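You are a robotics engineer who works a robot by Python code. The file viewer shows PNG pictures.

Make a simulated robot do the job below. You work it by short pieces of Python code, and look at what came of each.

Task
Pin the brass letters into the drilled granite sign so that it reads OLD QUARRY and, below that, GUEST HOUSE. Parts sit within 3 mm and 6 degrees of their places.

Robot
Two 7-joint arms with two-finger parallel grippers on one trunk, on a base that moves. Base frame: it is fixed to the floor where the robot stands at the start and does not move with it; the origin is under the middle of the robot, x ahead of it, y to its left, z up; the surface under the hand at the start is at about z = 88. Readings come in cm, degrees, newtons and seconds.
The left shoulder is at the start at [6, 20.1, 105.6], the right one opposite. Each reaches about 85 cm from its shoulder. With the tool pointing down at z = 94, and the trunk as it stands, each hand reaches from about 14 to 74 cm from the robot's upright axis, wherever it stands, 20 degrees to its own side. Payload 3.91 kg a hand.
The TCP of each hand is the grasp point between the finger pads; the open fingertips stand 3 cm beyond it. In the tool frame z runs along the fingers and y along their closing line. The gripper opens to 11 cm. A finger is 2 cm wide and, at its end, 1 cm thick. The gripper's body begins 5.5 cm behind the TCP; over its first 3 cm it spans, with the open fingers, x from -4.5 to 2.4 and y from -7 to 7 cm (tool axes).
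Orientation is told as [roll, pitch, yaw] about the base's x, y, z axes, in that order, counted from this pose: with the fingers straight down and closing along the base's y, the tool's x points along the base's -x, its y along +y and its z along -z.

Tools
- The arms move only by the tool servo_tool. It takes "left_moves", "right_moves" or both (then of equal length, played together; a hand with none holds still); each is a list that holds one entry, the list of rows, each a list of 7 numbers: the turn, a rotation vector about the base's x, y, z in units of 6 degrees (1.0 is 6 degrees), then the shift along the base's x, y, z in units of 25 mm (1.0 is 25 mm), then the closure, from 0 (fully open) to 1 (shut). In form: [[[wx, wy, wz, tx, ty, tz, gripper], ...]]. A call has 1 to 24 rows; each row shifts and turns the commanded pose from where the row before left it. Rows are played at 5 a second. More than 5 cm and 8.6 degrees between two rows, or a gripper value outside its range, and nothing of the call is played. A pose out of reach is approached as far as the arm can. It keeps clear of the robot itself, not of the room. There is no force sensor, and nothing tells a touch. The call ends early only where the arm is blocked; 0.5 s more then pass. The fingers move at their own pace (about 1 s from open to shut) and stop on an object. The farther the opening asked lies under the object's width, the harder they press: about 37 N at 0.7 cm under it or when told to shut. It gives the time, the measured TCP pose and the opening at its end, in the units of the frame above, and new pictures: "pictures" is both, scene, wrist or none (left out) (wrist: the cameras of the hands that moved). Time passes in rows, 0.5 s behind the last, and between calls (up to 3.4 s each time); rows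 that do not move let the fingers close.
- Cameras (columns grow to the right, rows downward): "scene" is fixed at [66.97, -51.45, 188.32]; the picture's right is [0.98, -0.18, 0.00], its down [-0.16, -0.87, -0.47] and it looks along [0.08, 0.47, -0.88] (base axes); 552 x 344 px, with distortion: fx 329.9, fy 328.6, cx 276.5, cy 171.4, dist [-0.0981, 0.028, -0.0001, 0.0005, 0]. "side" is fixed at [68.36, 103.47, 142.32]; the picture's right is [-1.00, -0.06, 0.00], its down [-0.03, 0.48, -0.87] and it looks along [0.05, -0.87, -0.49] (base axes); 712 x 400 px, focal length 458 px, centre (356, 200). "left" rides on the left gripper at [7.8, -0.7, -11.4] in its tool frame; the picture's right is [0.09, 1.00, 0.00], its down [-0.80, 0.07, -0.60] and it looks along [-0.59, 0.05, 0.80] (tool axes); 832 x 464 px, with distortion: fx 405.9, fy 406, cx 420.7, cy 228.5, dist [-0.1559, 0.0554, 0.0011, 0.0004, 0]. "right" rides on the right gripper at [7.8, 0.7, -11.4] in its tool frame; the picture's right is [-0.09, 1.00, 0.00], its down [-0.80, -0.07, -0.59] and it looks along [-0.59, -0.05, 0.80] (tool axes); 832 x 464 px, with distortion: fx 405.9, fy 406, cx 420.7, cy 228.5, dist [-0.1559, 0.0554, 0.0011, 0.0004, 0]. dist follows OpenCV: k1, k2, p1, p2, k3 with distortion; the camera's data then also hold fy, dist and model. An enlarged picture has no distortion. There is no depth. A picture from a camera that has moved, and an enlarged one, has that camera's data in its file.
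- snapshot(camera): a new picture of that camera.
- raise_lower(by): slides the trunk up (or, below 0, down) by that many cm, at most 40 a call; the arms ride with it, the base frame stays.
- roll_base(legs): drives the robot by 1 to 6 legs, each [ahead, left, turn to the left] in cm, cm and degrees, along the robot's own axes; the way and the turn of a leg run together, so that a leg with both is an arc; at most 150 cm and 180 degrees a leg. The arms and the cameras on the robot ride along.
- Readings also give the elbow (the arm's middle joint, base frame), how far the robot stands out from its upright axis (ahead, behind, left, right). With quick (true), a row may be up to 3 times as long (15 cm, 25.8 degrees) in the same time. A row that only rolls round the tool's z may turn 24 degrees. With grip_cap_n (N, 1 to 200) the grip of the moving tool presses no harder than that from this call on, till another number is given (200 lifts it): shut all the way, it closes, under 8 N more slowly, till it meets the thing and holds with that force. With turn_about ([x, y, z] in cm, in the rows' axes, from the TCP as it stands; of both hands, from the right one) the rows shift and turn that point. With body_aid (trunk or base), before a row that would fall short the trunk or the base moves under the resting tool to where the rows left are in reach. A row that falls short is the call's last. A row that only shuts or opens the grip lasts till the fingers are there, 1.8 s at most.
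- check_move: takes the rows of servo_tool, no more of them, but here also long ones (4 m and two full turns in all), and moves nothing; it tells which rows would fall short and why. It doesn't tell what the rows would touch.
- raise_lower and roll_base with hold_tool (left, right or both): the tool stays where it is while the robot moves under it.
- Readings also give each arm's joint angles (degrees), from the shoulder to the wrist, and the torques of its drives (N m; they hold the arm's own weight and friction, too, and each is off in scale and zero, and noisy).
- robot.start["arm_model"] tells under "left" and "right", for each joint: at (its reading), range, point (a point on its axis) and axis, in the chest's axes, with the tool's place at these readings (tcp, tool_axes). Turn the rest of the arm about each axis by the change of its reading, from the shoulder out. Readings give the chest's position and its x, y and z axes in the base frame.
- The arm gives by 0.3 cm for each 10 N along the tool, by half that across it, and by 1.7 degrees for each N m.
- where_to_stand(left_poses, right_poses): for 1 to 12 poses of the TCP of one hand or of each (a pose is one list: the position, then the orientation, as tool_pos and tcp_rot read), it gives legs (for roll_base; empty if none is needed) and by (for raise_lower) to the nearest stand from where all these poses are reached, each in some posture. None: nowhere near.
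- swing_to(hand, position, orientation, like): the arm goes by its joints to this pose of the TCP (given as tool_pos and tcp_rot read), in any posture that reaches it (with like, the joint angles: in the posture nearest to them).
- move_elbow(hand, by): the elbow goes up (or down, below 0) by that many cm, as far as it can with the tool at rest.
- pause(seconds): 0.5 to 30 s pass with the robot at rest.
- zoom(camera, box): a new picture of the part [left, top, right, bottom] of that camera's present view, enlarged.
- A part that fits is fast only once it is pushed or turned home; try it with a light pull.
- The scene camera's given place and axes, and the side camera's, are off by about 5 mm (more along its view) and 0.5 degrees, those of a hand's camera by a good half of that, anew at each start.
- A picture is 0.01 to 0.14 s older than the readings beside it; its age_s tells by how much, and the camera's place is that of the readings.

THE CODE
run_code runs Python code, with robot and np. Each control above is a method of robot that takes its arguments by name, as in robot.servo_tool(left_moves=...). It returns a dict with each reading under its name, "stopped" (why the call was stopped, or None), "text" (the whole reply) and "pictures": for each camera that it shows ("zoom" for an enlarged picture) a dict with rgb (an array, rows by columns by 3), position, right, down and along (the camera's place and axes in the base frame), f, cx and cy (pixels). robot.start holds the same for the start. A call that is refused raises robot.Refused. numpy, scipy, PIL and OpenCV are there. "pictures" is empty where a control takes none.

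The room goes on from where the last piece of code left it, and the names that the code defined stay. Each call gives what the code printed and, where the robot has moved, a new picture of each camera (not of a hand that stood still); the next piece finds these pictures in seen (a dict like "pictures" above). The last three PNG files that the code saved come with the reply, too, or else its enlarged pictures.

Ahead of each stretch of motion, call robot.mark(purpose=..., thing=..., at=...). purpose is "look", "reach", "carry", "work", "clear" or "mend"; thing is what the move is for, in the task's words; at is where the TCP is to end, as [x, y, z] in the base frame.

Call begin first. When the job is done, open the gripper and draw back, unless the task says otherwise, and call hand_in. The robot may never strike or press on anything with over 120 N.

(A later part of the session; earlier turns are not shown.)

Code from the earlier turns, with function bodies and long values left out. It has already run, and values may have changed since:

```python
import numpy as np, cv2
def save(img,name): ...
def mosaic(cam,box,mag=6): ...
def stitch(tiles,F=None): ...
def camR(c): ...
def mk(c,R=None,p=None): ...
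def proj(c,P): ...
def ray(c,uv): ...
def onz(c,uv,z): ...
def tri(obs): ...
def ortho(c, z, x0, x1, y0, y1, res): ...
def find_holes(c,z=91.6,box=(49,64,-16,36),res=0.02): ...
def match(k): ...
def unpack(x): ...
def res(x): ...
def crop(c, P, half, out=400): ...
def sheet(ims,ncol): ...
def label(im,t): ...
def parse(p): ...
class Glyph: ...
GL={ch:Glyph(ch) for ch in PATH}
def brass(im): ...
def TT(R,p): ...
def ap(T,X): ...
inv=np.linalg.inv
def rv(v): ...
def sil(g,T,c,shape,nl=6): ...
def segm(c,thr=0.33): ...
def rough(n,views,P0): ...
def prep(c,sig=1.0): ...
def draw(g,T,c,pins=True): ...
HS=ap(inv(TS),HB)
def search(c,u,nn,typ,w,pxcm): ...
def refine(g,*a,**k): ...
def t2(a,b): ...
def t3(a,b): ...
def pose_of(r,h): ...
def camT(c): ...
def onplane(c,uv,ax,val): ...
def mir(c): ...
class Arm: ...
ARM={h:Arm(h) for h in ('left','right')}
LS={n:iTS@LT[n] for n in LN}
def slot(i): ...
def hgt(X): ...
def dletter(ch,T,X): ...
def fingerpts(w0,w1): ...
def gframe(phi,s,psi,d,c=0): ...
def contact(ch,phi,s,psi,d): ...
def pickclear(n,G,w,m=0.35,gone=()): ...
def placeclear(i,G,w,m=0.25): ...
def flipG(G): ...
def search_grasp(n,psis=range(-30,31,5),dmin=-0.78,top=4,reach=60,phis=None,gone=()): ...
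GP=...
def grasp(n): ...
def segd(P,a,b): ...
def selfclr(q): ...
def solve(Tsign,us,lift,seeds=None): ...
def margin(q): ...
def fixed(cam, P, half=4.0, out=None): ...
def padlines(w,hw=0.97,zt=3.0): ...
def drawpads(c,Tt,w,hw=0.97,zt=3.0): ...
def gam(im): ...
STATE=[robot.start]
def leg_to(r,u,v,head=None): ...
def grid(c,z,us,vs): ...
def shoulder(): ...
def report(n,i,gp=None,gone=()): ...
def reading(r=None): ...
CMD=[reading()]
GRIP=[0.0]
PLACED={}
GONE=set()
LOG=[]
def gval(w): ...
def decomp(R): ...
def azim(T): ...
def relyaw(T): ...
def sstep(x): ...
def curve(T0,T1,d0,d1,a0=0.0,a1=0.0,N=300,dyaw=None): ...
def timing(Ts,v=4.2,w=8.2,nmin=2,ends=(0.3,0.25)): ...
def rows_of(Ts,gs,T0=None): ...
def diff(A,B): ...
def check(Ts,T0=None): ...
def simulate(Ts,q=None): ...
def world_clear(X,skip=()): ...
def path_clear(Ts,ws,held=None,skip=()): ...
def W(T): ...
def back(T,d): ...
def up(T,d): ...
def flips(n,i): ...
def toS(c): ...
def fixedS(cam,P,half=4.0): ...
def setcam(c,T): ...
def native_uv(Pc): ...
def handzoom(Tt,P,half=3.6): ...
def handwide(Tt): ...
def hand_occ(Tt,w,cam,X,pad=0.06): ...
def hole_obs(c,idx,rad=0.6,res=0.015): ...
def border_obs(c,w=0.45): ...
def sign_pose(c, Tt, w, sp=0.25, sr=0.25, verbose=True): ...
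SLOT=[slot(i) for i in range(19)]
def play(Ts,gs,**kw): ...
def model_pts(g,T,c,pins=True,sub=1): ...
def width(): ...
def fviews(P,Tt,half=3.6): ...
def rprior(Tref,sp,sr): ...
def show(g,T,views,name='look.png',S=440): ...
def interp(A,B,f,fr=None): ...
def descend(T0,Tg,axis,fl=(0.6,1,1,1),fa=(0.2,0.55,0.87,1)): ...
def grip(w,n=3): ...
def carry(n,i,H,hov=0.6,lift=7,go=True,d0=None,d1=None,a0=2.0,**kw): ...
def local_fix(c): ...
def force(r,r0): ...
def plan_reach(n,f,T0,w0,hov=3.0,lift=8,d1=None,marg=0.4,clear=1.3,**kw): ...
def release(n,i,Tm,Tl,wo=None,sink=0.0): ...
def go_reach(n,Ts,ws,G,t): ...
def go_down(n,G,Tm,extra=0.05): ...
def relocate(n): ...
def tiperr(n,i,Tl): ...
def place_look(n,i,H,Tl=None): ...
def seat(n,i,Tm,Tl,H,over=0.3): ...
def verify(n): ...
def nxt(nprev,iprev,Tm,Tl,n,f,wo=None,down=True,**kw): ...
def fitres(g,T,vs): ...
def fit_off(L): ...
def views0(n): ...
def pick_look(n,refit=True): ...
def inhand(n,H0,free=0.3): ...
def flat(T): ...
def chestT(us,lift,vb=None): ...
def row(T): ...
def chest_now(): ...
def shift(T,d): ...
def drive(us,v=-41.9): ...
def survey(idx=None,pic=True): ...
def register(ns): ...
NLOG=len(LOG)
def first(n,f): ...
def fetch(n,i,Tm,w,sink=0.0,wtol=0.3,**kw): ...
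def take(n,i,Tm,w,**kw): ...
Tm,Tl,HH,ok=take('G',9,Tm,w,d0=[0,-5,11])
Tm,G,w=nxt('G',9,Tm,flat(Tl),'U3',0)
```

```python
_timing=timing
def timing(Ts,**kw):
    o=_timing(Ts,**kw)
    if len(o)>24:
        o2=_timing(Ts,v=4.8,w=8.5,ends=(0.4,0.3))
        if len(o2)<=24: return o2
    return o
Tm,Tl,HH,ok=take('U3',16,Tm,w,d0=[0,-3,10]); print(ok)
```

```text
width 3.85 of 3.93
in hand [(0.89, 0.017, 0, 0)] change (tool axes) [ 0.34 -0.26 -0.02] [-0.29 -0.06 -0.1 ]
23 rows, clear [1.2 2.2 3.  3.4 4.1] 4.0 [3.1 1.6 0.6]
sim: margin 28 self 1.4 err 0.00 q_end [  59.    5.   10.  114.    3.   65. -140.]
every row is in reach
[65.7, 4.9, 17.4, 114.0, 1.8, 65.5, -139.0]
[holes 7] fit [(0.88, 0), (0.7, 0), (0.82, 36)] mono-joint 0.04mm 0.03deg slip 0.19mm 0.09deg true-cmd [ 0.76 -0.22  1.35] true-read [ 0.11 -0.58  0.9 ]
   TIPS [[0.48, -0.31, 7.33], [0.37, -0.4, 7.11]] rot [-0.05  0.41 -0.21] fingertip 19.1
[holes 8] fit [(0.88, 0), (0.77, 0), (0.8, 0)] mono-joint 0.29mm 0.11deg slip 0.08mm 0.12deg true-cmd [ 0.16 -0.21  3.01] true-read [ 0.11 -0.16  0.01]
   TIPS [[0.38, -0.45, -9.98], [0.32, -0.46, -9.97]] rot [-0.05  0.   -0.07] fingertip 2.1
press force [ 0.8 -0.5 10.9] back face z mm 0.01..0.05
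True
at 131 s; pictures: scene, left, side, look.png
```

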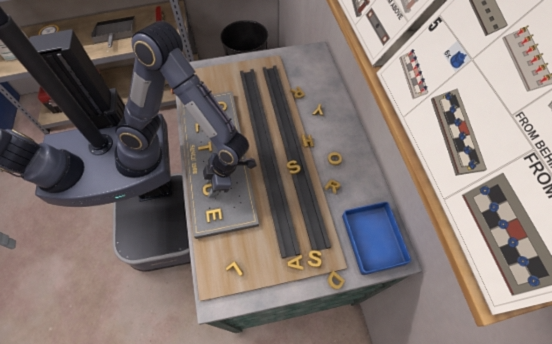

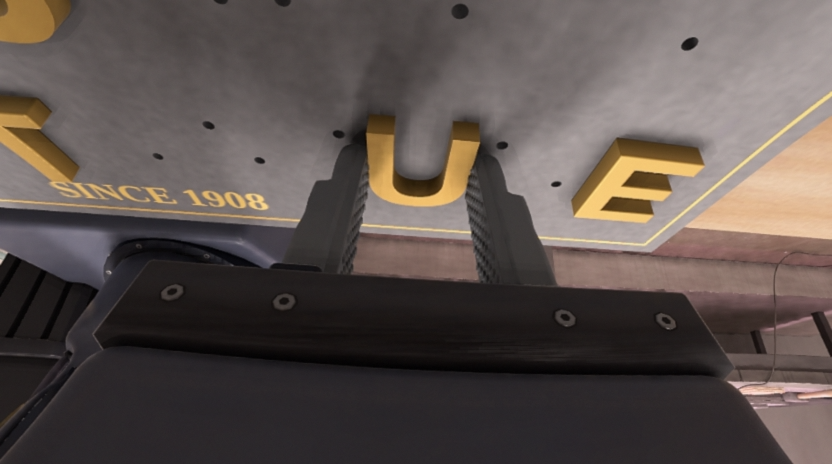

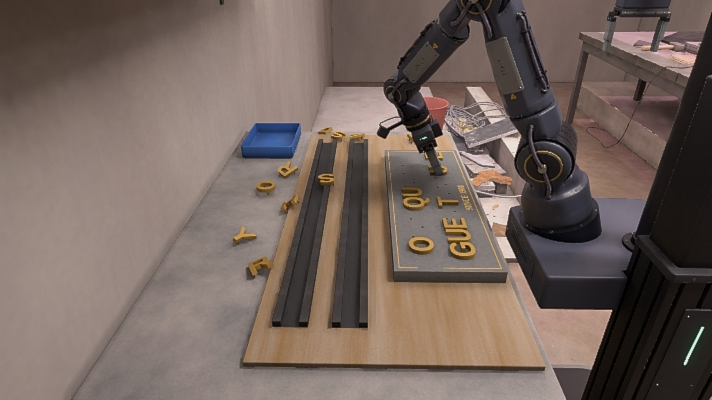

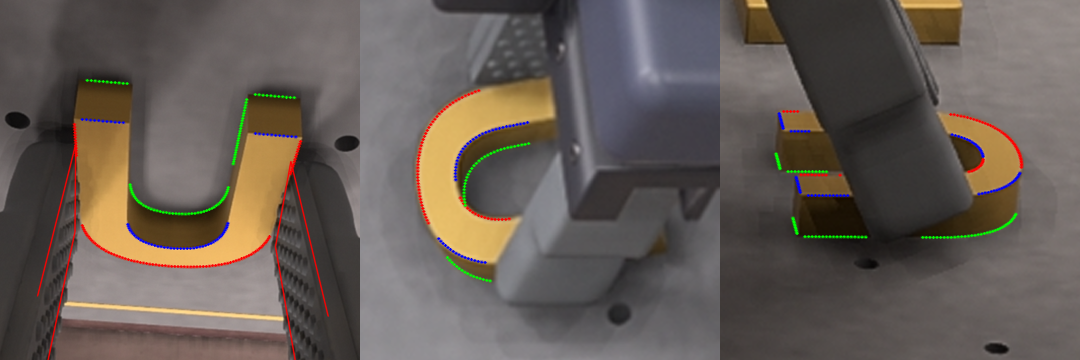

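```python
Tm,G,w=nxt('U3',16,Tm,flat(Tl),'L',0)
```

```text
check L [0.92, 0.89] [ 0.07 -0.08 -0.12] [ 0.21  0.43 -0.02]
L 11 rows, clear [0.6 3.  5.2 6.2] 6.9 [5.2 3.3 2.3]
sim: margin 32 self 3.7 err 0.00 q_end [ 24.  38.  19.  77. -52.  72. -57.]
every row is in reach
[26.0, 37.5, 21.7, 78.6, -53.7, 72.9, -55.0] elbow z 127.77 chest z 105.67
hand view [(0.92, 0.099, 10, 0)] true-reading [-0.58  0.78 -0.18] [-0.02 -0.    0.03] true-cmd [-0.28 -0.65 -2.56]
clear [1.6 0.6 0.4 0.4]
hand view [(0.95, 0.081, 16, 0)] true-reading [-0.08  0.17 -0.31] [-0.01  0.01 -0.01] true-cmd [0.44 0.18 1.43]
tool minus grasp, tool axes mm [ 0.41  0.57 -0.83] clear [0.3]
at 136 s; pictures: scene, left, side, look.png
```

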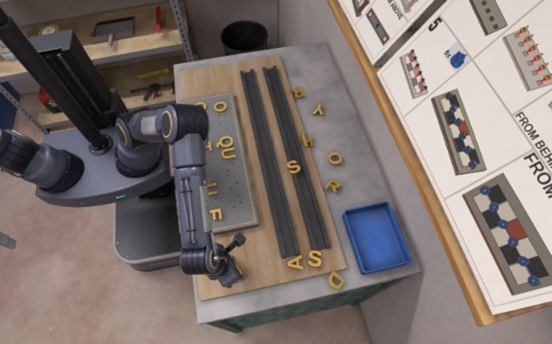

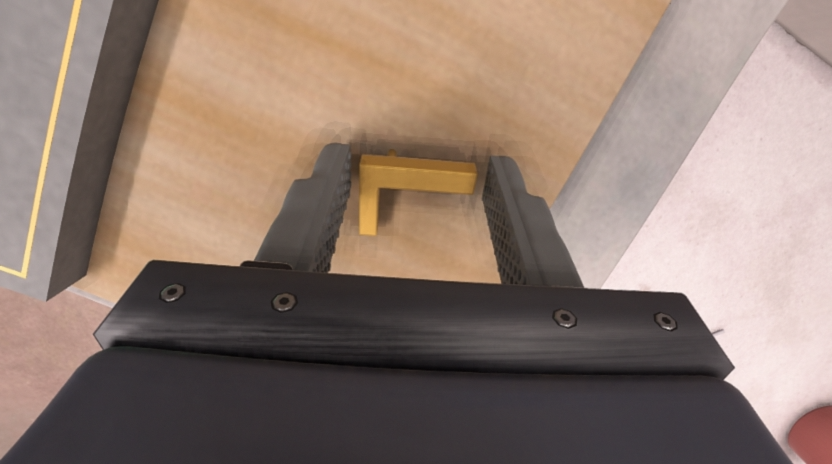

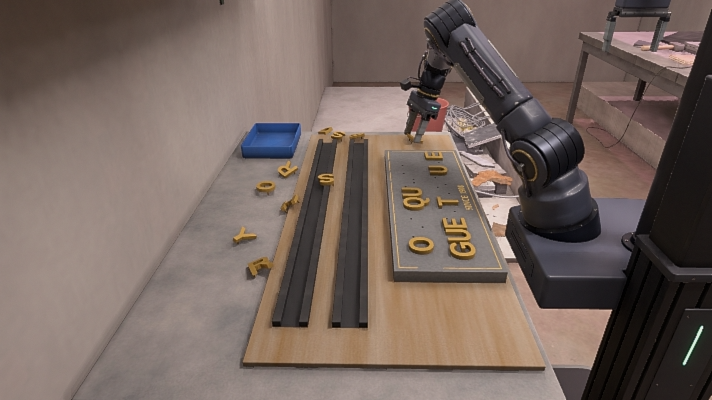

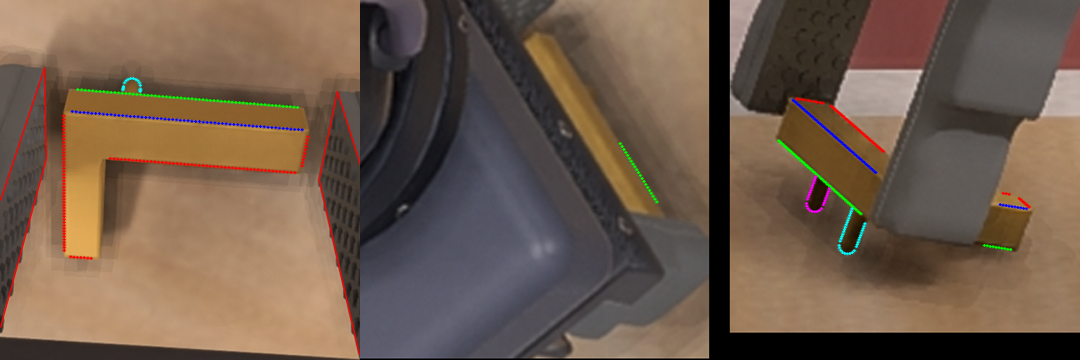

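```python
def carry(n,i,H,hov=0.6,lift=7,go=True,d0=None,d1=None,a0=2.0,**kw):
    Th=up(SLOT[i],1.0+hov)@inv(H); T0=CMD[0]
    Ts=timing(curve(T0,Th,[0,0,lift+3] if d0 is None else d0,[0,0,lift] if d1 is None else d1,a0,1.0,**kw))
    GONE.add(n); cl=path_clear(Ts,width(),held=(n[0],H)); print(len(Ts),'rows, clear',cl[:4],cl[4:-3].min(),cl[-3:]); simulate(Ts); t=check(Ts+[SLOT[i]@inv(H)]); print(t)
    if not go: return Ts
    assert 'every row' in t and cl[2:-3].min()>1.4
    robot.mark(purpose='carry',thing='brass letter '+n[0],at=W(SLOT[i]@inv(H)))
    return play(Ts,GRIP[0])
Tm,Tl,HH,ok=take('L',1,Tm,w,sink=0.05,d0=[0,3,12]); print(ok)
```

```text
width 4.42 of 4.5
in hand [(0.94, 0.111, 17, 0)] change (tool axes) [ 0.09  0.25 -0.1 ] [-0.95  0.44 -0.47]
18 rows, clear [1.1 3.5 5.8 5.5] 4.4 [3.2 1.4 0.6]
sim: margin 42 self 3.9 err 0.00 q_end [  57.  -13.  -52.  124.   -5.   47. -107.]
every row is in reach
[59.7, -13.9, -49.3, 124.4, -5.1, 46.9, -107.4]
[holes 3] fit [(0.81, 12), (0.43, 16), (0.76, 58)] mono-joint 0.71mm 3.34deg slip 0.59mm 1.75deg true-cmd [-0.15  0.15  0.51] true-read [-0.36 -0.02 -0.49]
   TIPS [[-0.6, -0.04, 6.48], [-0.34, -0.1, 5.89]] rot [-1.29  1.3  -0.73] fingertip 18.0
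[holes 2] fit [(0.95, 11), (0.5, 17), (0.84, 54)] mono-joint 2.11mm 1.29deg slip 0.32mm 0.28deg true-cmd [-0.31  0.29 -0.84] true-read [-0.01  1.06  0.88]
   TIPS [[0.31, 0.43, 1.36], [0.21, 0.44, 1.47]] rot [ 0.17 -0.59  0.21] fingertip 13.6
[holes 1] fit [(1.0, 0), (0.43, 0), (0.58, 0)] mono-joint 1.66mm 0.77deg slip 0.40mm 0.76deg true-cmd [0.14 0.08 3.03] true-read [-0.07 -0.57  0.02]
   TIPS [[-0.17, 0.21, -9.5], [0.14, 0.15, -9.73]] rot [-0.6  -0.02 -0.85] fingertip 2.5
press force [ 3.3 -0.3 11.6] back face z mm 0.15..0.63
True
at 144 s; pictures: scene, left, side, look.png
```

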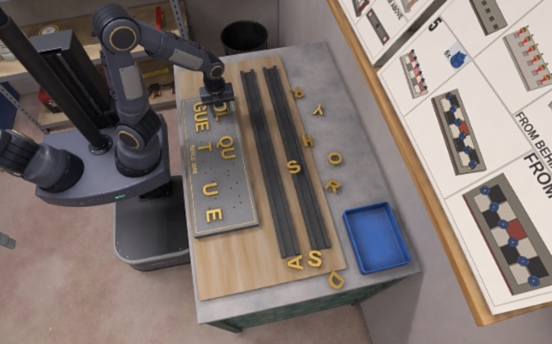

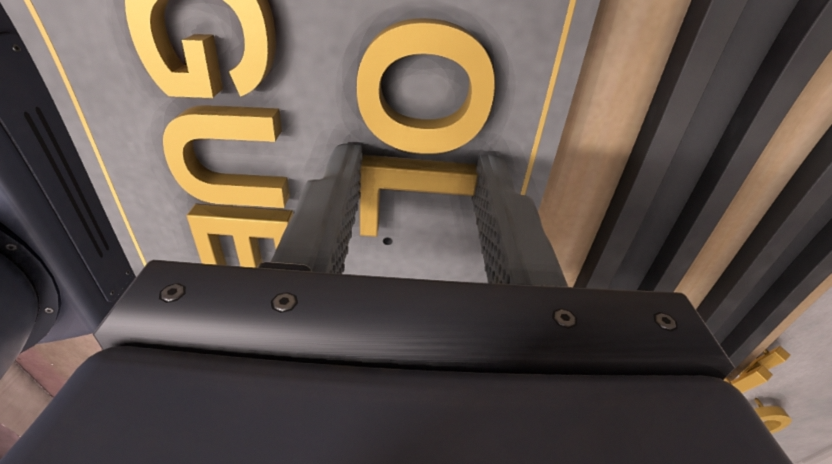

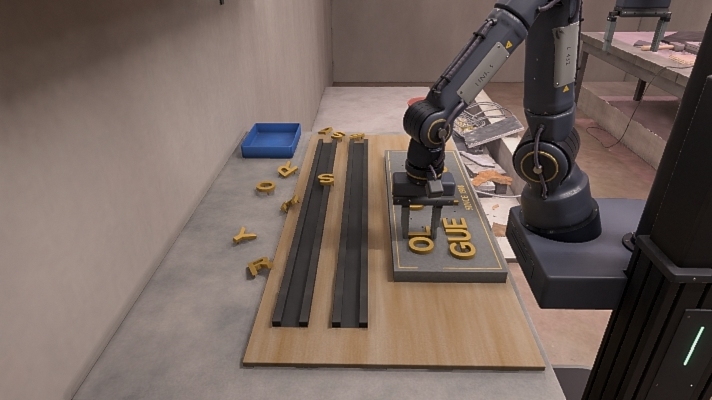

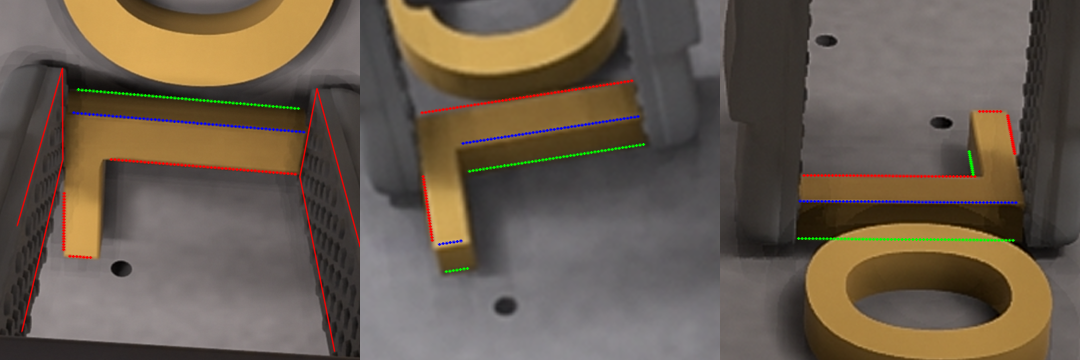

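```python
Tm,G,w=nxt('L',1,Tm,flat(Tl),'S1',0)
```

```text
check S1 [0.94, 0.95] [-0.04  0.07  0.03] [-0.01  0.   -0.04]
S1 16 rows, clear [0.6 3.  5.1 7. ] 6.8 [5.3 3.3 2.3]
sim: margin 49 self 3.5 err 0.00 q_end [ 55.  22. -18.  78.   0.  62.  31.]
every row is in reach
[56.5, 21.1, -15.3, 78.3, -1.4, 62.5, 31.5] elbow z 131.58 chest z 105.59
hand view [(0.97, 0.027, 10, 6)] true-reading [-0.84 -0.23 -0.57] [ 0.03  0.01 -0.08] true-cmd [ 0.53  1.07 -0.5 ]
clear [1.7 0.7 0.4 0.1]
hand view [(0.97, 0.035, 15, 9)] true-reading [-0.47 -0.81  0.2 ] [-0.03 -0.03 -0.09] true-cmd [-0.73 -1.36  0.77]
tool minus grasp, tool axes mm [ 1.19  0.98 -0.27] clear [0.2]
at 150 s; pictures: scene, left, side, look.png
```

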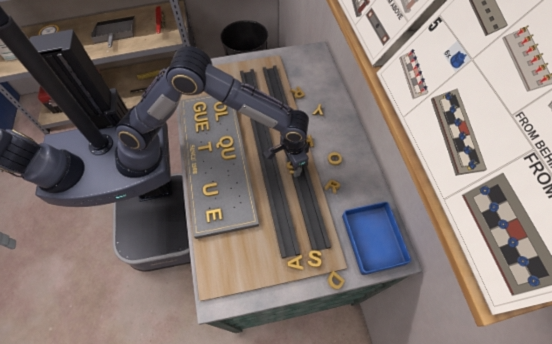

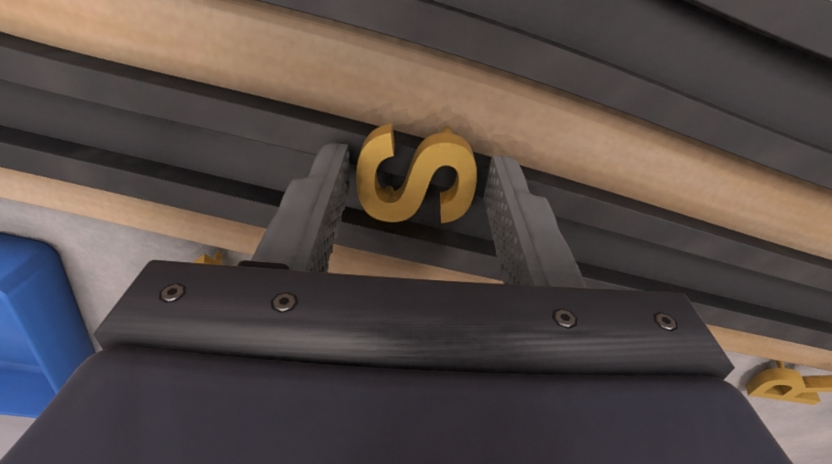

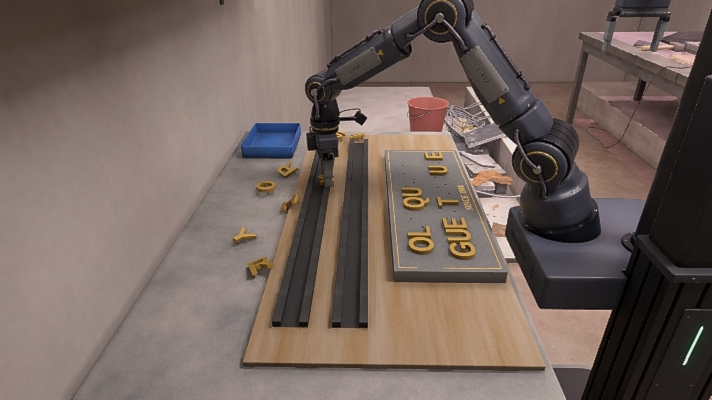

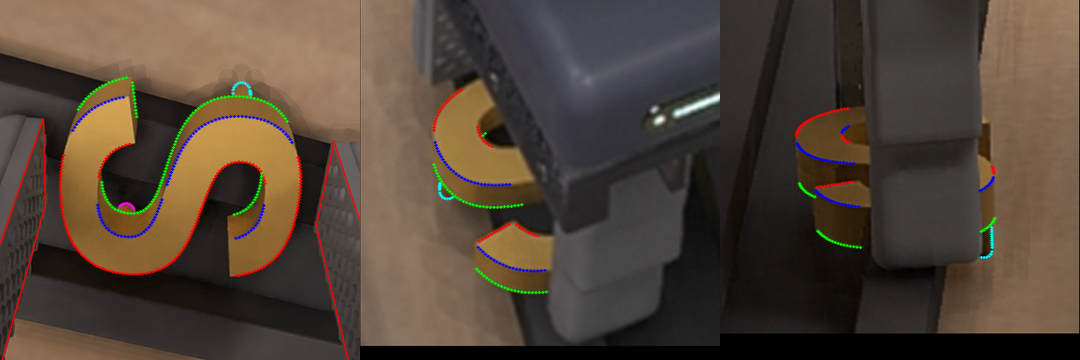

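```python
Tm,Tl,HH,ok=take('S1',12,Tm,w); print(ok)
```

```text
width 4.52 of 4.63
in hand [(0.96, 0.034, 15, 9)] change (tool axes) [ 0.19  0.84 -0.1 ] [-0.14 -0.04 -0.15]
16 rows, clear [0.9 2.7 4.7 5.7] 3.8 [2.9 1.5 0.6]
sim: margin 50 self 3.8 err 0.00 q_end [ 53. -32. -29. 142. -24.  49. -68.]
every row is in reach
[53.5, -31.8, -28.8, 141.3, -23.1, 49.4, -68.3]
[holes 3] fit [(0.76, 15), (0.71, 12), (0.93, 65)] mono-joint 0.31mm 0.08deg slip 0.41mm 0.22deg true-cmd [-0.8   0.86  0.55] true-read [0.74 0.13 1.25]
   TIPS [[-0.62, 0.45, 6.08], [-0.51, 0.7, 6.31]] rot [-0.4  -0.16  0.45] fingertip 18.4
[holes 2] fit [(0.9, 0), (0.78, 0), (0.91, 0)] mono-joint 0.13mm 0.15deg slip 0.13mm 0.45deg true-cmd [ 0.74 -0.47  2.91] true-read [ 0.31 -1.14 -1.43]
   TIPS [[0.43, -0.18, -10.01], [0.36, -0.18, -9.97]] rot [ 0.03 -0.09 -0.03] fingertip 2.4
press force [-1.3  0.3  5.9] back face z mm -0.03..0.05
True
at 156 s; pictures: scene, left, side, look.png
```

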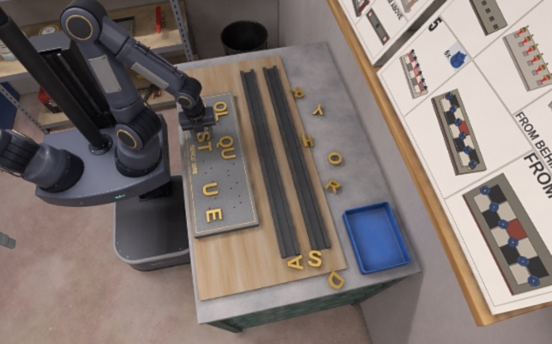

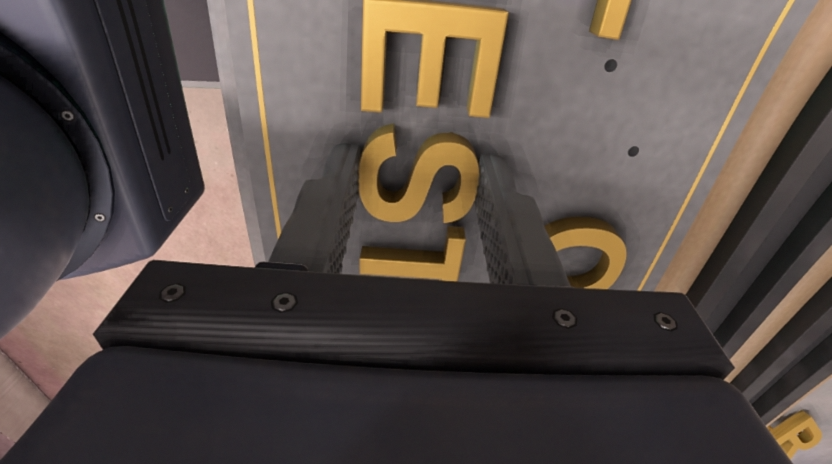

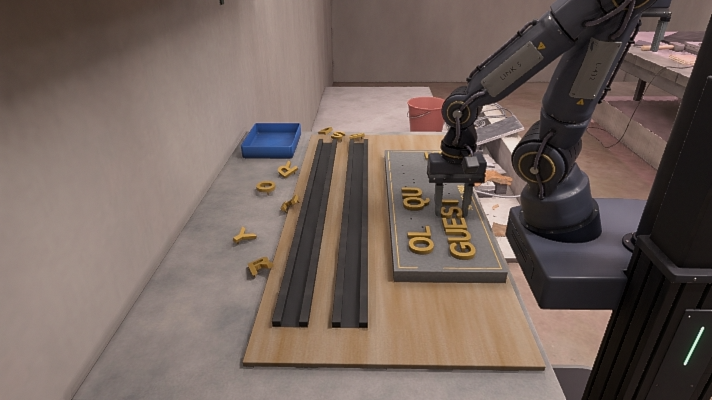

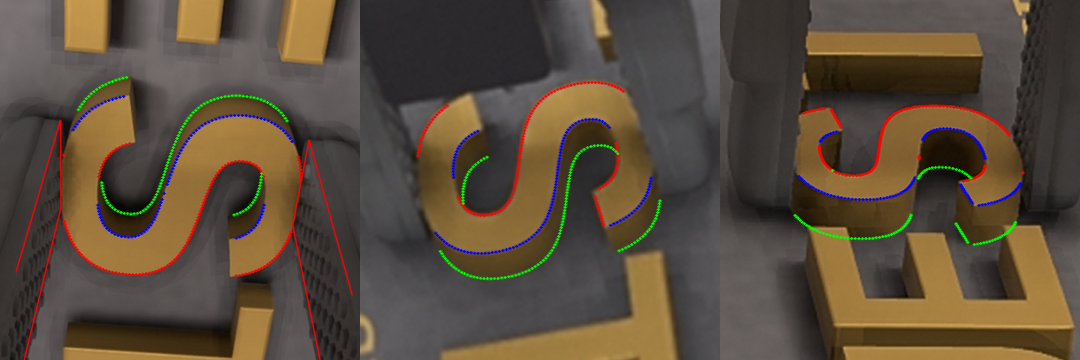

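```python
GP['Y']=(0,1.68,0,-0.7)
Tm,G,w=nxt('S1',12,Tm,flat(Tl),'Y',1)
```

```text
check Y [0.77, 0.74] [-0.04  0.01  0.05] [-0.07 -0.04  0.02]
Y 15 rows, clear [0.6 2.8 4.7 6. ] 6.5 [5.3 3.3 2.3]
sim: margin 24 self 4.2 err 0.00 q_end [  77.   39.  -46.   60.   44.   58. -148.]
every row is in reach
[74.8, 38.5, -49.5, 61.1, 47.2, 58.2, -149.6] elbow z 123.63 chest z 105.5
hand view [(0.8, 0.038, 0, 0)] true-reading [-0.66  0.05 -0.33] [-0.01 -0.04  0.09] true-cmd [ 0.56 -0.37 -0.45]
clear [1.7 0.7 0.4 0.4]
hand view [(0.84, 0.055, 1, 0)] true-reading [-0.13 -0.3  -0.02] [-0.02 -0.03  0.05] true-cmd [-0.25  0.31 -0.27]
tool minus grasp, tool axes mm [0.32 0.08 0.85] clear [0.4]
at 163 s; pictures: scene, left, side, look.png
```

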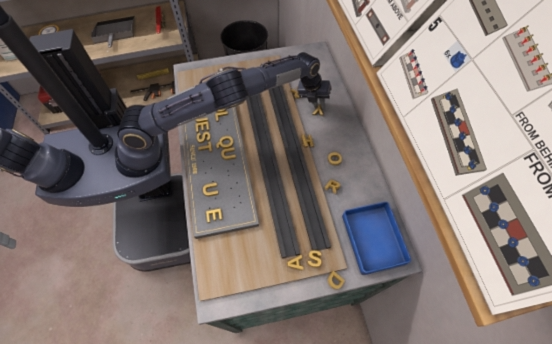

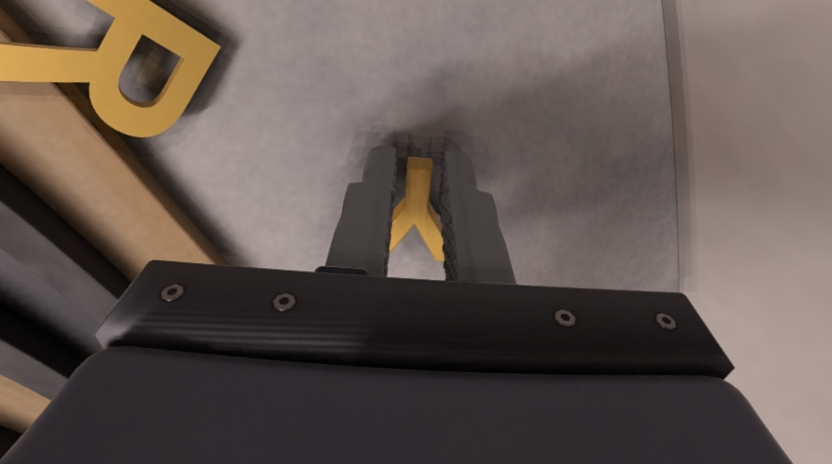

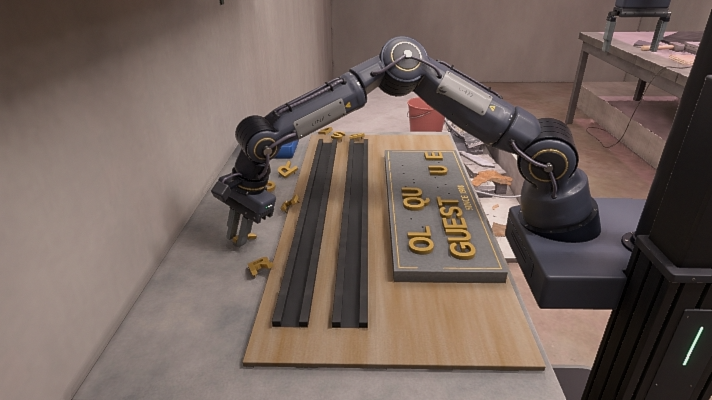

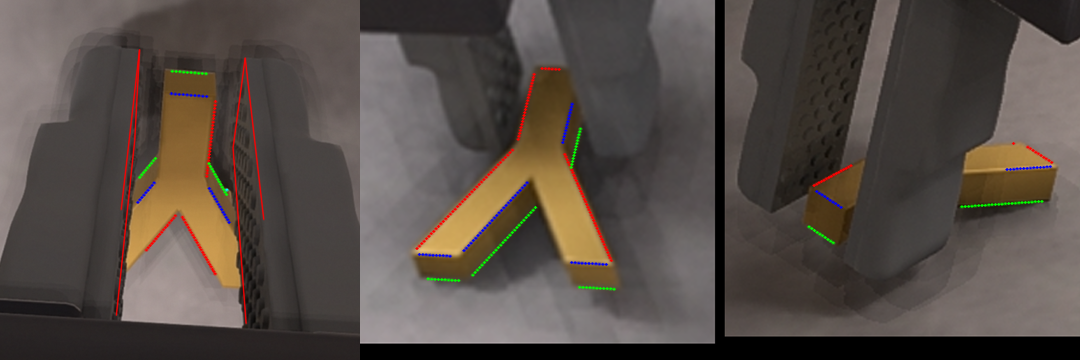

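```python
MONO=[True]
def place_look(n,i,H,Tl=None):
    g=GL[n[0]]; Tr=reading(); w=width()
    Tm,hi,huv=sign_pose(handwide(Tr),Tr,w,verbose=False,sp=0.15,sr=0.15)
    T=Tm@H if Tl is None else Tl; P=T[:3,3]-T[:3,2]*0.7
    hv=crop(handzoom(Tm,P,4.4),P,4.2,630); hv['occ']=(Tm,w+0.1); hv['hand']=1
    fv=[]
    for k in ('scene','side'):
        c,e=local_fix(fixedS(k,P,4.2)); v=crop(c,P,3.8,320); v['occ']=(Tm,w+0.1); v['w']=0.7; fv.append(v)
    Th_,_,_,st0=refine(g,T,[hv] if MONO[0] and g.bev==0 else [hv]+fv,ws=(.25,.18,.14,.1,.07,.05),prior=rprior(T,0.3,2))
    T2,_,_,st=refine(g,Th_,[hv]+fv,ws=(.12,.08,.06,.05),prior=rprior(T,0.3,2))
    H2=inv(Tm)@T2; tips=ap(T2,np.c_[g.pins,[-1.9,-1.9]]); X=ap(Tm,fingerpts(w,w))
    nm=lambda d:'%.2fmm %.2fdeg'%(np.linalg.norm(d[0]),np.linalg.norm(d[1]))
    print('[holes %d] fit'%len(hi),[(s[0],s[2]+s[3]) for s in st],'mono-joint',nm(diff(Th_,T2)),'slip',nm(diff(H2,H)),'true-cmd',diff(Tm,CMD[0])[0],'true-read',diff(Tm,Tr)[0])
    print('   TIPS',np.round((tips-HS[2*i:2*i+2])*10,2).tolist(),'rot',diff(T2,SLOT[i])[1],'fingertip %.1f'%(X[:,2].min()*10))
    show(g,T2,[hv]+fv,S=360); LOG.append(('place',n,Tm,STATE[-1],CMD[0].copy())); return Tm,T2,H2
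r=play([Tm,Tm],[gval(w+0.15),1.0]); print(r['left_width'])
fv=fviews(LS['Y'][:3,3],Tm); T2,_,_,st=refine(GL['Y'],LS['Y'],fv,ws=(.2,.12,.08,.06),prior=rprior(LS['Y'],0.3,3)); print(st,diff(T2,LS['Y']))
assert abs(r['left_width']-w)<0.25
HH=inv(Tm)@T2
r=carry('Y',8,HH,d0=[0,-2,10]); print(r['left_joint angles'])
Tm,Tl,HH=place_look('Y',8,HH)
```

```text
0.83
[(0.81, 0.048, 0, 0), (0.76, 0.225, 0, 0)] (array([-0.15, -0.24,  0.19]), array([0.33, 0.19, 0.3 ]))
19 rows, clear [1.1 3.3 4.6 5. ] 4.2 [3.2 1.6 0.6]
sim: margin 23 self 3.8 err 0.00 q_end [-29.  42. -94. 110.  38.  58.  15.]
every row is in reach
[-26.0, 58.8, -105.8, 109.5, 55.1, 72.4, 0.7]
[holes 9] fit [(0.89, 0), (0.59, 0), (0.88, 47)] mono-joint 0.00mm 0.02deg slip 0.35mm 1.00deg true-cmd [ 0.47 -0.26  1.25] true-read [0.22 0.44 0.96]
   TIPS [[0.46, -0.55, 6.82], [0.55, -0.48, 6.74]] rot [0.22 0.   0.27] fingertip 18.0
at 168 s; pictures: scene, left, side, look.png
```

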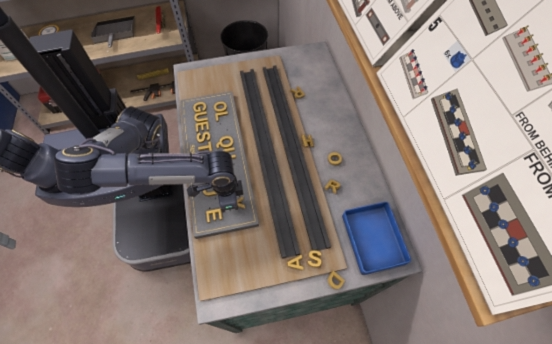

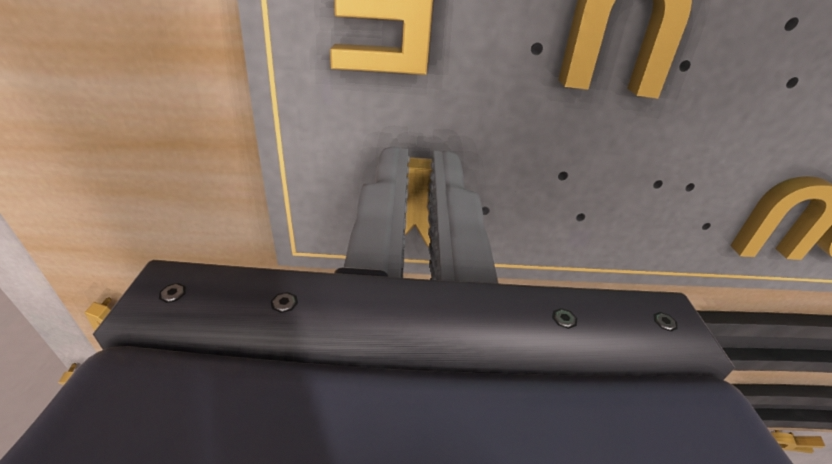

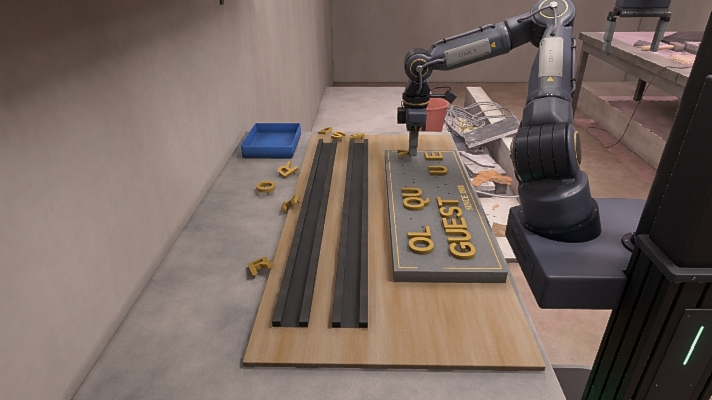

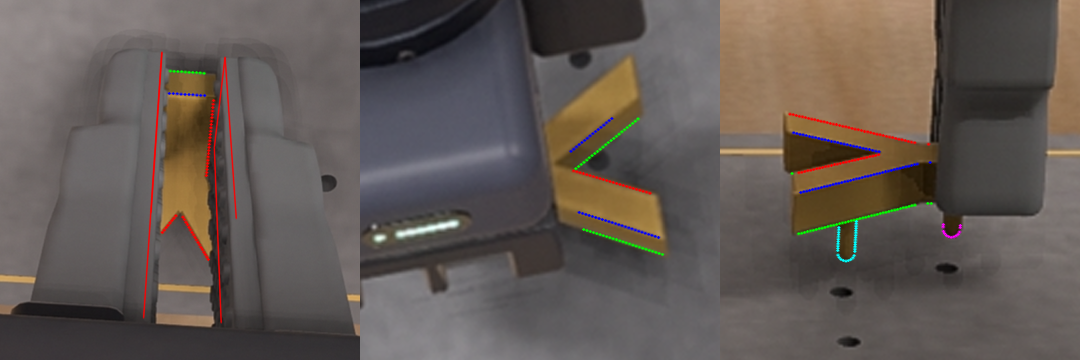

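```python
Tm,Tl,HH,ok=seat('Y',8,Tm,Tl,HH,over=0.22); print(ok,STATE[-1]['left_elbow'])
report('R1',6); flips('R1',6)
if ok:
    PLACED[8]=flat(Tl)
    for f in (0,1): plan_reach('R1',f,Tm,1.6)
```

```text
[holes 7] fit [(0.87, 0), (0.71, 0), (0.74, 0)] mono-joint 0.02mm 0.06deg slip 0.16mm 0.37deg true-cmd [-0.24 -0.28  1.98] true-read [-0.87 -0.04 -0.58]
   TIPS [[-0.14, -0.27, -10.06], [-0.09, -0.22, -10.17]] rot [ 0.53 -0.41  0.15] fingertip 1.1
press force [-0.  -1.8  9. ] back face z mm -0.33..0.27
True [30.49, -10.31, 125.87]
R1 (90, -0.9, 8, -0.68) w 4.50 h 0.50 ov 0.61 edge 0.29 D pick 62.4 (dz 6.0) place 33.9 clr [0.1  4.65 5.81] wall f1 8.9 body [7.4, 7.4] {}
R1 flip 0 relyaw now 47 pick -166 place -53 yaw pick -65 place -0
R1 flip 1 relyaw now 47 pick 14 place 127 yaw pick 115 place 180
R1 23 rows, clear [0.5 2.8 4.3 5.1] 6.3 [4.9 3.3 2.3]
sim: margin 3 self 3.2 err 0.53 q_end [  96.   50.  -20.   28.    6.   90. -169.]
every row is in reach
R1 17 rows, clear [0.5 2.8 4.4 5.5] 6.2 [5.  3.3 2.3]
sim: margin 19 self 0.2 err 0.00 q_end [ 88.  55. -61.  28.  42.  94.   2.]
every row is in reach
at 170 s; pictures: scene, left, side, look.png
```

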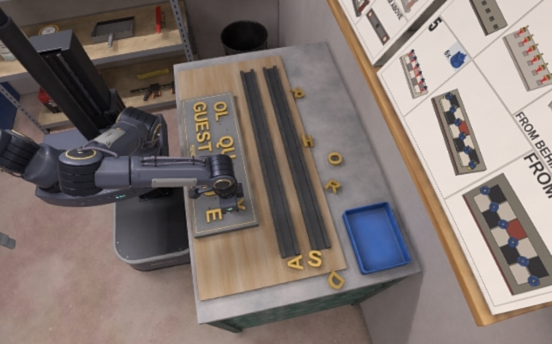

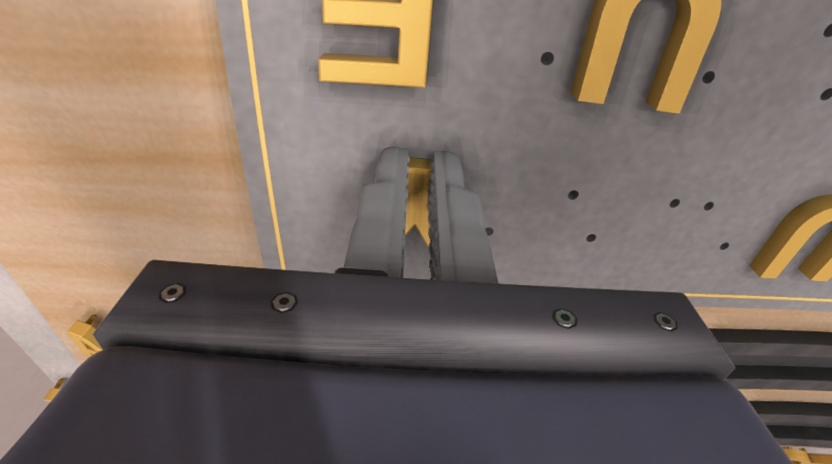

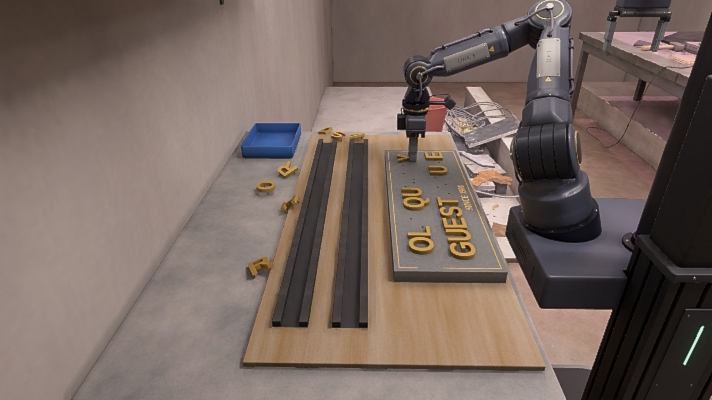

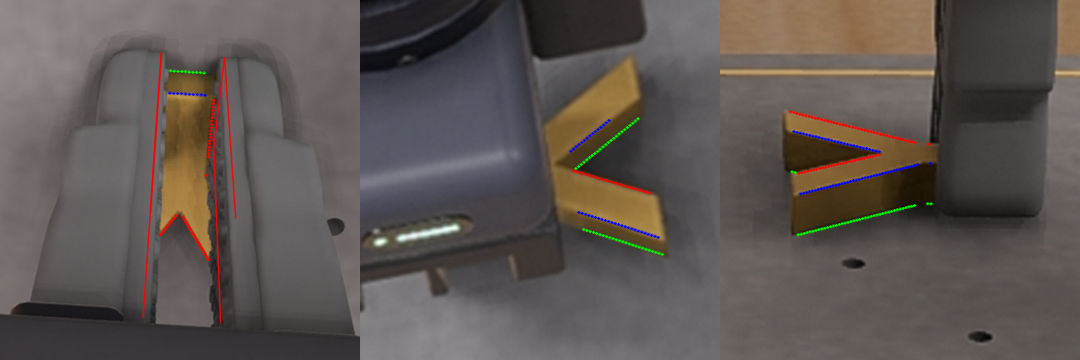

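```python
for gp in [(0,-0.4,0,-0.72),(0,-0.5,8,-0.72),(0,-0.6,14,-0.72),(0,-0.5,14,-0.72)]:
    report('R1',6,gp)
flips('R1',6)
report('R1',6,(90,-1.0,11,-0.74)); flips('R1',6)
```

```text
R1 (0, -0.4, 0, -0.72) w 3.93 h 0.70 ov 0.49 edge 0.28 D pick 64.8 (dz 5.5) place 32.9 clr [0.12 4.87 6.15] wall f1 6.2 body [7.2, 7.2] {5: 0.05, 7: -0.22}
R1 (0, -0.5, 8, -0.72) w 3.93 h 0.60 ov 0.49 edge 0.18 D pick 64.2 (dz 6.3) place 30.4 clr [0.36 4.92 7.59] wall f1 7.6 body [7.9, 7.9] {5: 0.06, 7: -0.29}
R1 (0, -0.6, 14, -0.72) w 3.93 h 0.50 ov 0.49 edge 0.08 D pick 63.8 (dz 6.5) place 28.5 clr [0.45 4.99 8.76] wall f1 8.8 body [8.3, 8.3] {5: 0.09, 7: -0.29}
R1 (0, -0.5, 14, -0.72) w 3.93 h 0.40 ov 0.49 edge 0.20 D pick 63.8 (dz 6.6) place 28.5 clr [0.48 4.93 8.8 ] wall f1 8.8 body [8.3, 8.3] {5: 0.05, 7: -0.29}
R1 flip 0 relyaw now 47 pick 102 place -141 yaw pick 207 place -90
R1 flip 1 relyaw now 47 pick -78 place 39 yaw pick 27 place 90
R1 (90, -1.0, 11, -0.74) w 4.50 h 0.50 ov 0.70 edge 0.20 D pick 61.3 (dz 6.0) place 34.5 clr [0.12 4.73 6.42] wall f1 10.1 body [7.6, 7.6] {}
R1 flip 0 relyaw now 47 pick -166 place -51 yaw pick -65 place -0
R1 flip 1 relyaw now 47 pick 14 place 129 yaw pick 115 place 180
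at 170 s; pictures: none, as the robot has not moved
```

```python
Tm,G,w=nxt('Y',8,Tm,flat(Tl),'R1',1,wo=1.6)
```

```text
check R1 [0.77, 0.97] [ 0.03 -0.12  0.03] [ 0.05 -0.06 -0.01]
R1 17 rows, clear [0.5 2.7 4.4 5.4] 6.1 [4.8 3.2 2.2]
sim: margin 25 self 1.4 err 0.00 q_end [ 84.  53. -63.  36.  41.  88.  -0.]
every row is in reach
[81.1, 55.4, -75.4, 38.3, 51.2, 89.8, -4.0] elbow z 114.38 chest z 105.55
hand view [(0.94, 0.018, 6, 11)] true-reading [-0.79  0.43 -0.58] [0.01 0.01 0.12] true-cmd [-0.36 -0.21 -1.36]
clear [1.6 0.6 0.4 0.1]
hand view [(0.92, 0.018, 9, 15)] true-reading [-0.38  0.45 -0.29] [ 0.02 -0.    0.06] true-cmd [-0.57  0.09  0.03]
tool minus grasp, tool axes mm [-0.31  0.47  0.6 ] clear [0.1]
at 176 s; pictures: scene, left, side, look.png
```

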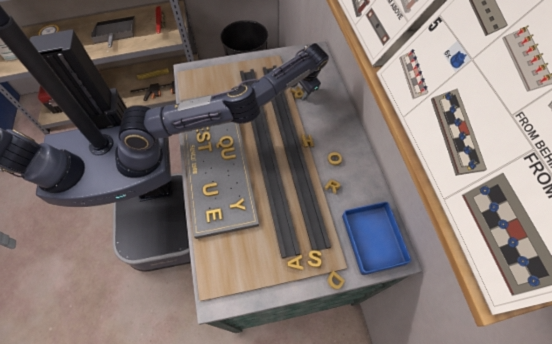

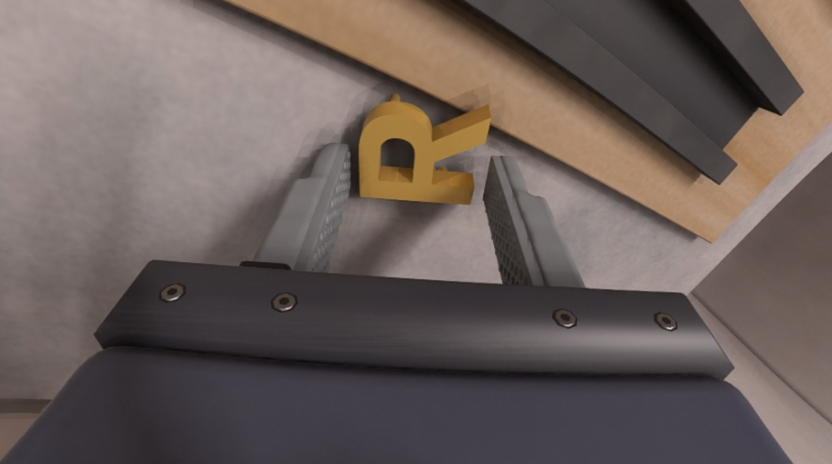

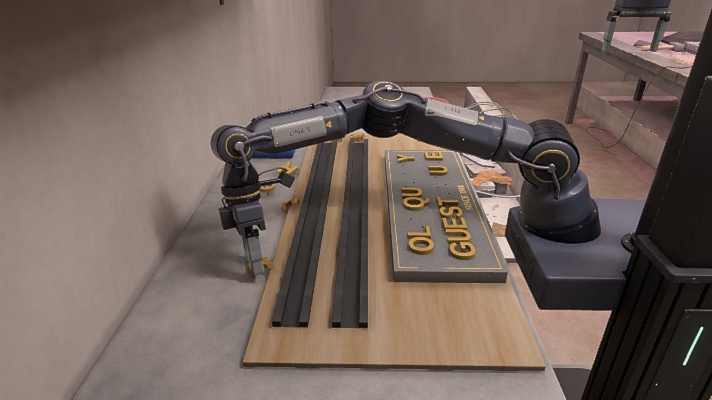

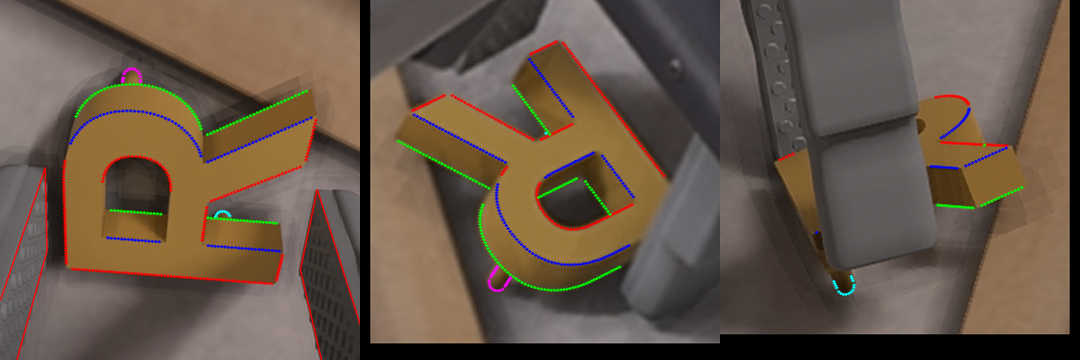

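```python
def simulate(Ts,q=None):
    q=np.array(STATE[-1]['left_joint angles']) if q is None else q; Cs=inv(chest_now()); o=[]
    for T in Ts:
        q,e=ARM['left'].ik(Cs@T,q,it=25,pull=0.03); o.append((margin(q),selfclr(q),e,q,ap(chest_now(),ARM['left'].fk(q,True)[1][3])[2]))
    print('sim: margin %.0f self %.1f err %.2f elbow over sign %.0f'%(min(a[0] for a in o),min(a[1] for a in o),max(a[2] for a in o),min(a[4] for a in o)),'q_end',np.round(q))
    assert min(a[4] for a in o)>13
    return q
Tm,Tl,HH,ok=take('R1',6,Tm,w,d0=[0,-3,10]); print(ok,STATE[-1]['left_elbow'])
```

```text
width 4.41 of 4.5
in hand [(0.93, 0.018, 8, 15)] change (tool axes) [-0.03  0.36  0.04] [ 0.12 -0.12  0.08]
15 rows, clear [0.5 2.1 2.9 4.3] 4.3 [3.2 1.6 0.6]
sim: margin 27 self 1.9 err 0.00 elbow over sign 22 q_end [ -16.   67. -116.  115.   53.   79.   75.]
every row is in reach
[-10.6, 77.0, -122.4, 115.8, 60.5, 89.3, 67.3]
[holes 5] fit [(0.96, 20), (0.39, 0), (0.93, 36)] mono-joint 0.32mm 0.17deg slip 0.31mm 0.16deg true-cmd [ 0.4  -0.77  0.92] true-read [ 0.23 -1.2   0.33]
   TIPS [[0.14, -0.82, 6.73], [0.17, -0.91, 6.58]] rot [-0.06  0.21 -0.16] fingertip 18.0
[holes 5] fit [(0.97, 23), (0.41, 0), (0.94, 36)] mono-joint 0.28mm 0.10deg slip 0.10mm 0.08deg true-cmd [-0.13  0.12 -0.45] true-read [-0.31 -0.39  0.71]
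   TIPS [[-0.27, 0.12, 2.17], [-0.24, 0.02, 2.06]] rot [-0.07  0.16 -0.16] fingertip 13.3
[holes 6] fit [(0.99, 0), (0.45, 0), (0.93, 0)] mono-joint 0.19mm 0.13deg slip 0.10mm 0.04deg true-cmd [0.29 0.35 3.12] true-read [ 0.08 -0.35  0.8 ]
   TIPS [[0.39, 0.32, -9.99], [0.26, 0.47, -9.89]] rot [ 0.05 -0.14  0.27] fingertip 1.4
press force [0.8 1.5 6.8] back face z mm -0.01..0.11
True [33.15, -16.59, 113.79]
at 184 s; pictures: scene, left, side, look.png
```

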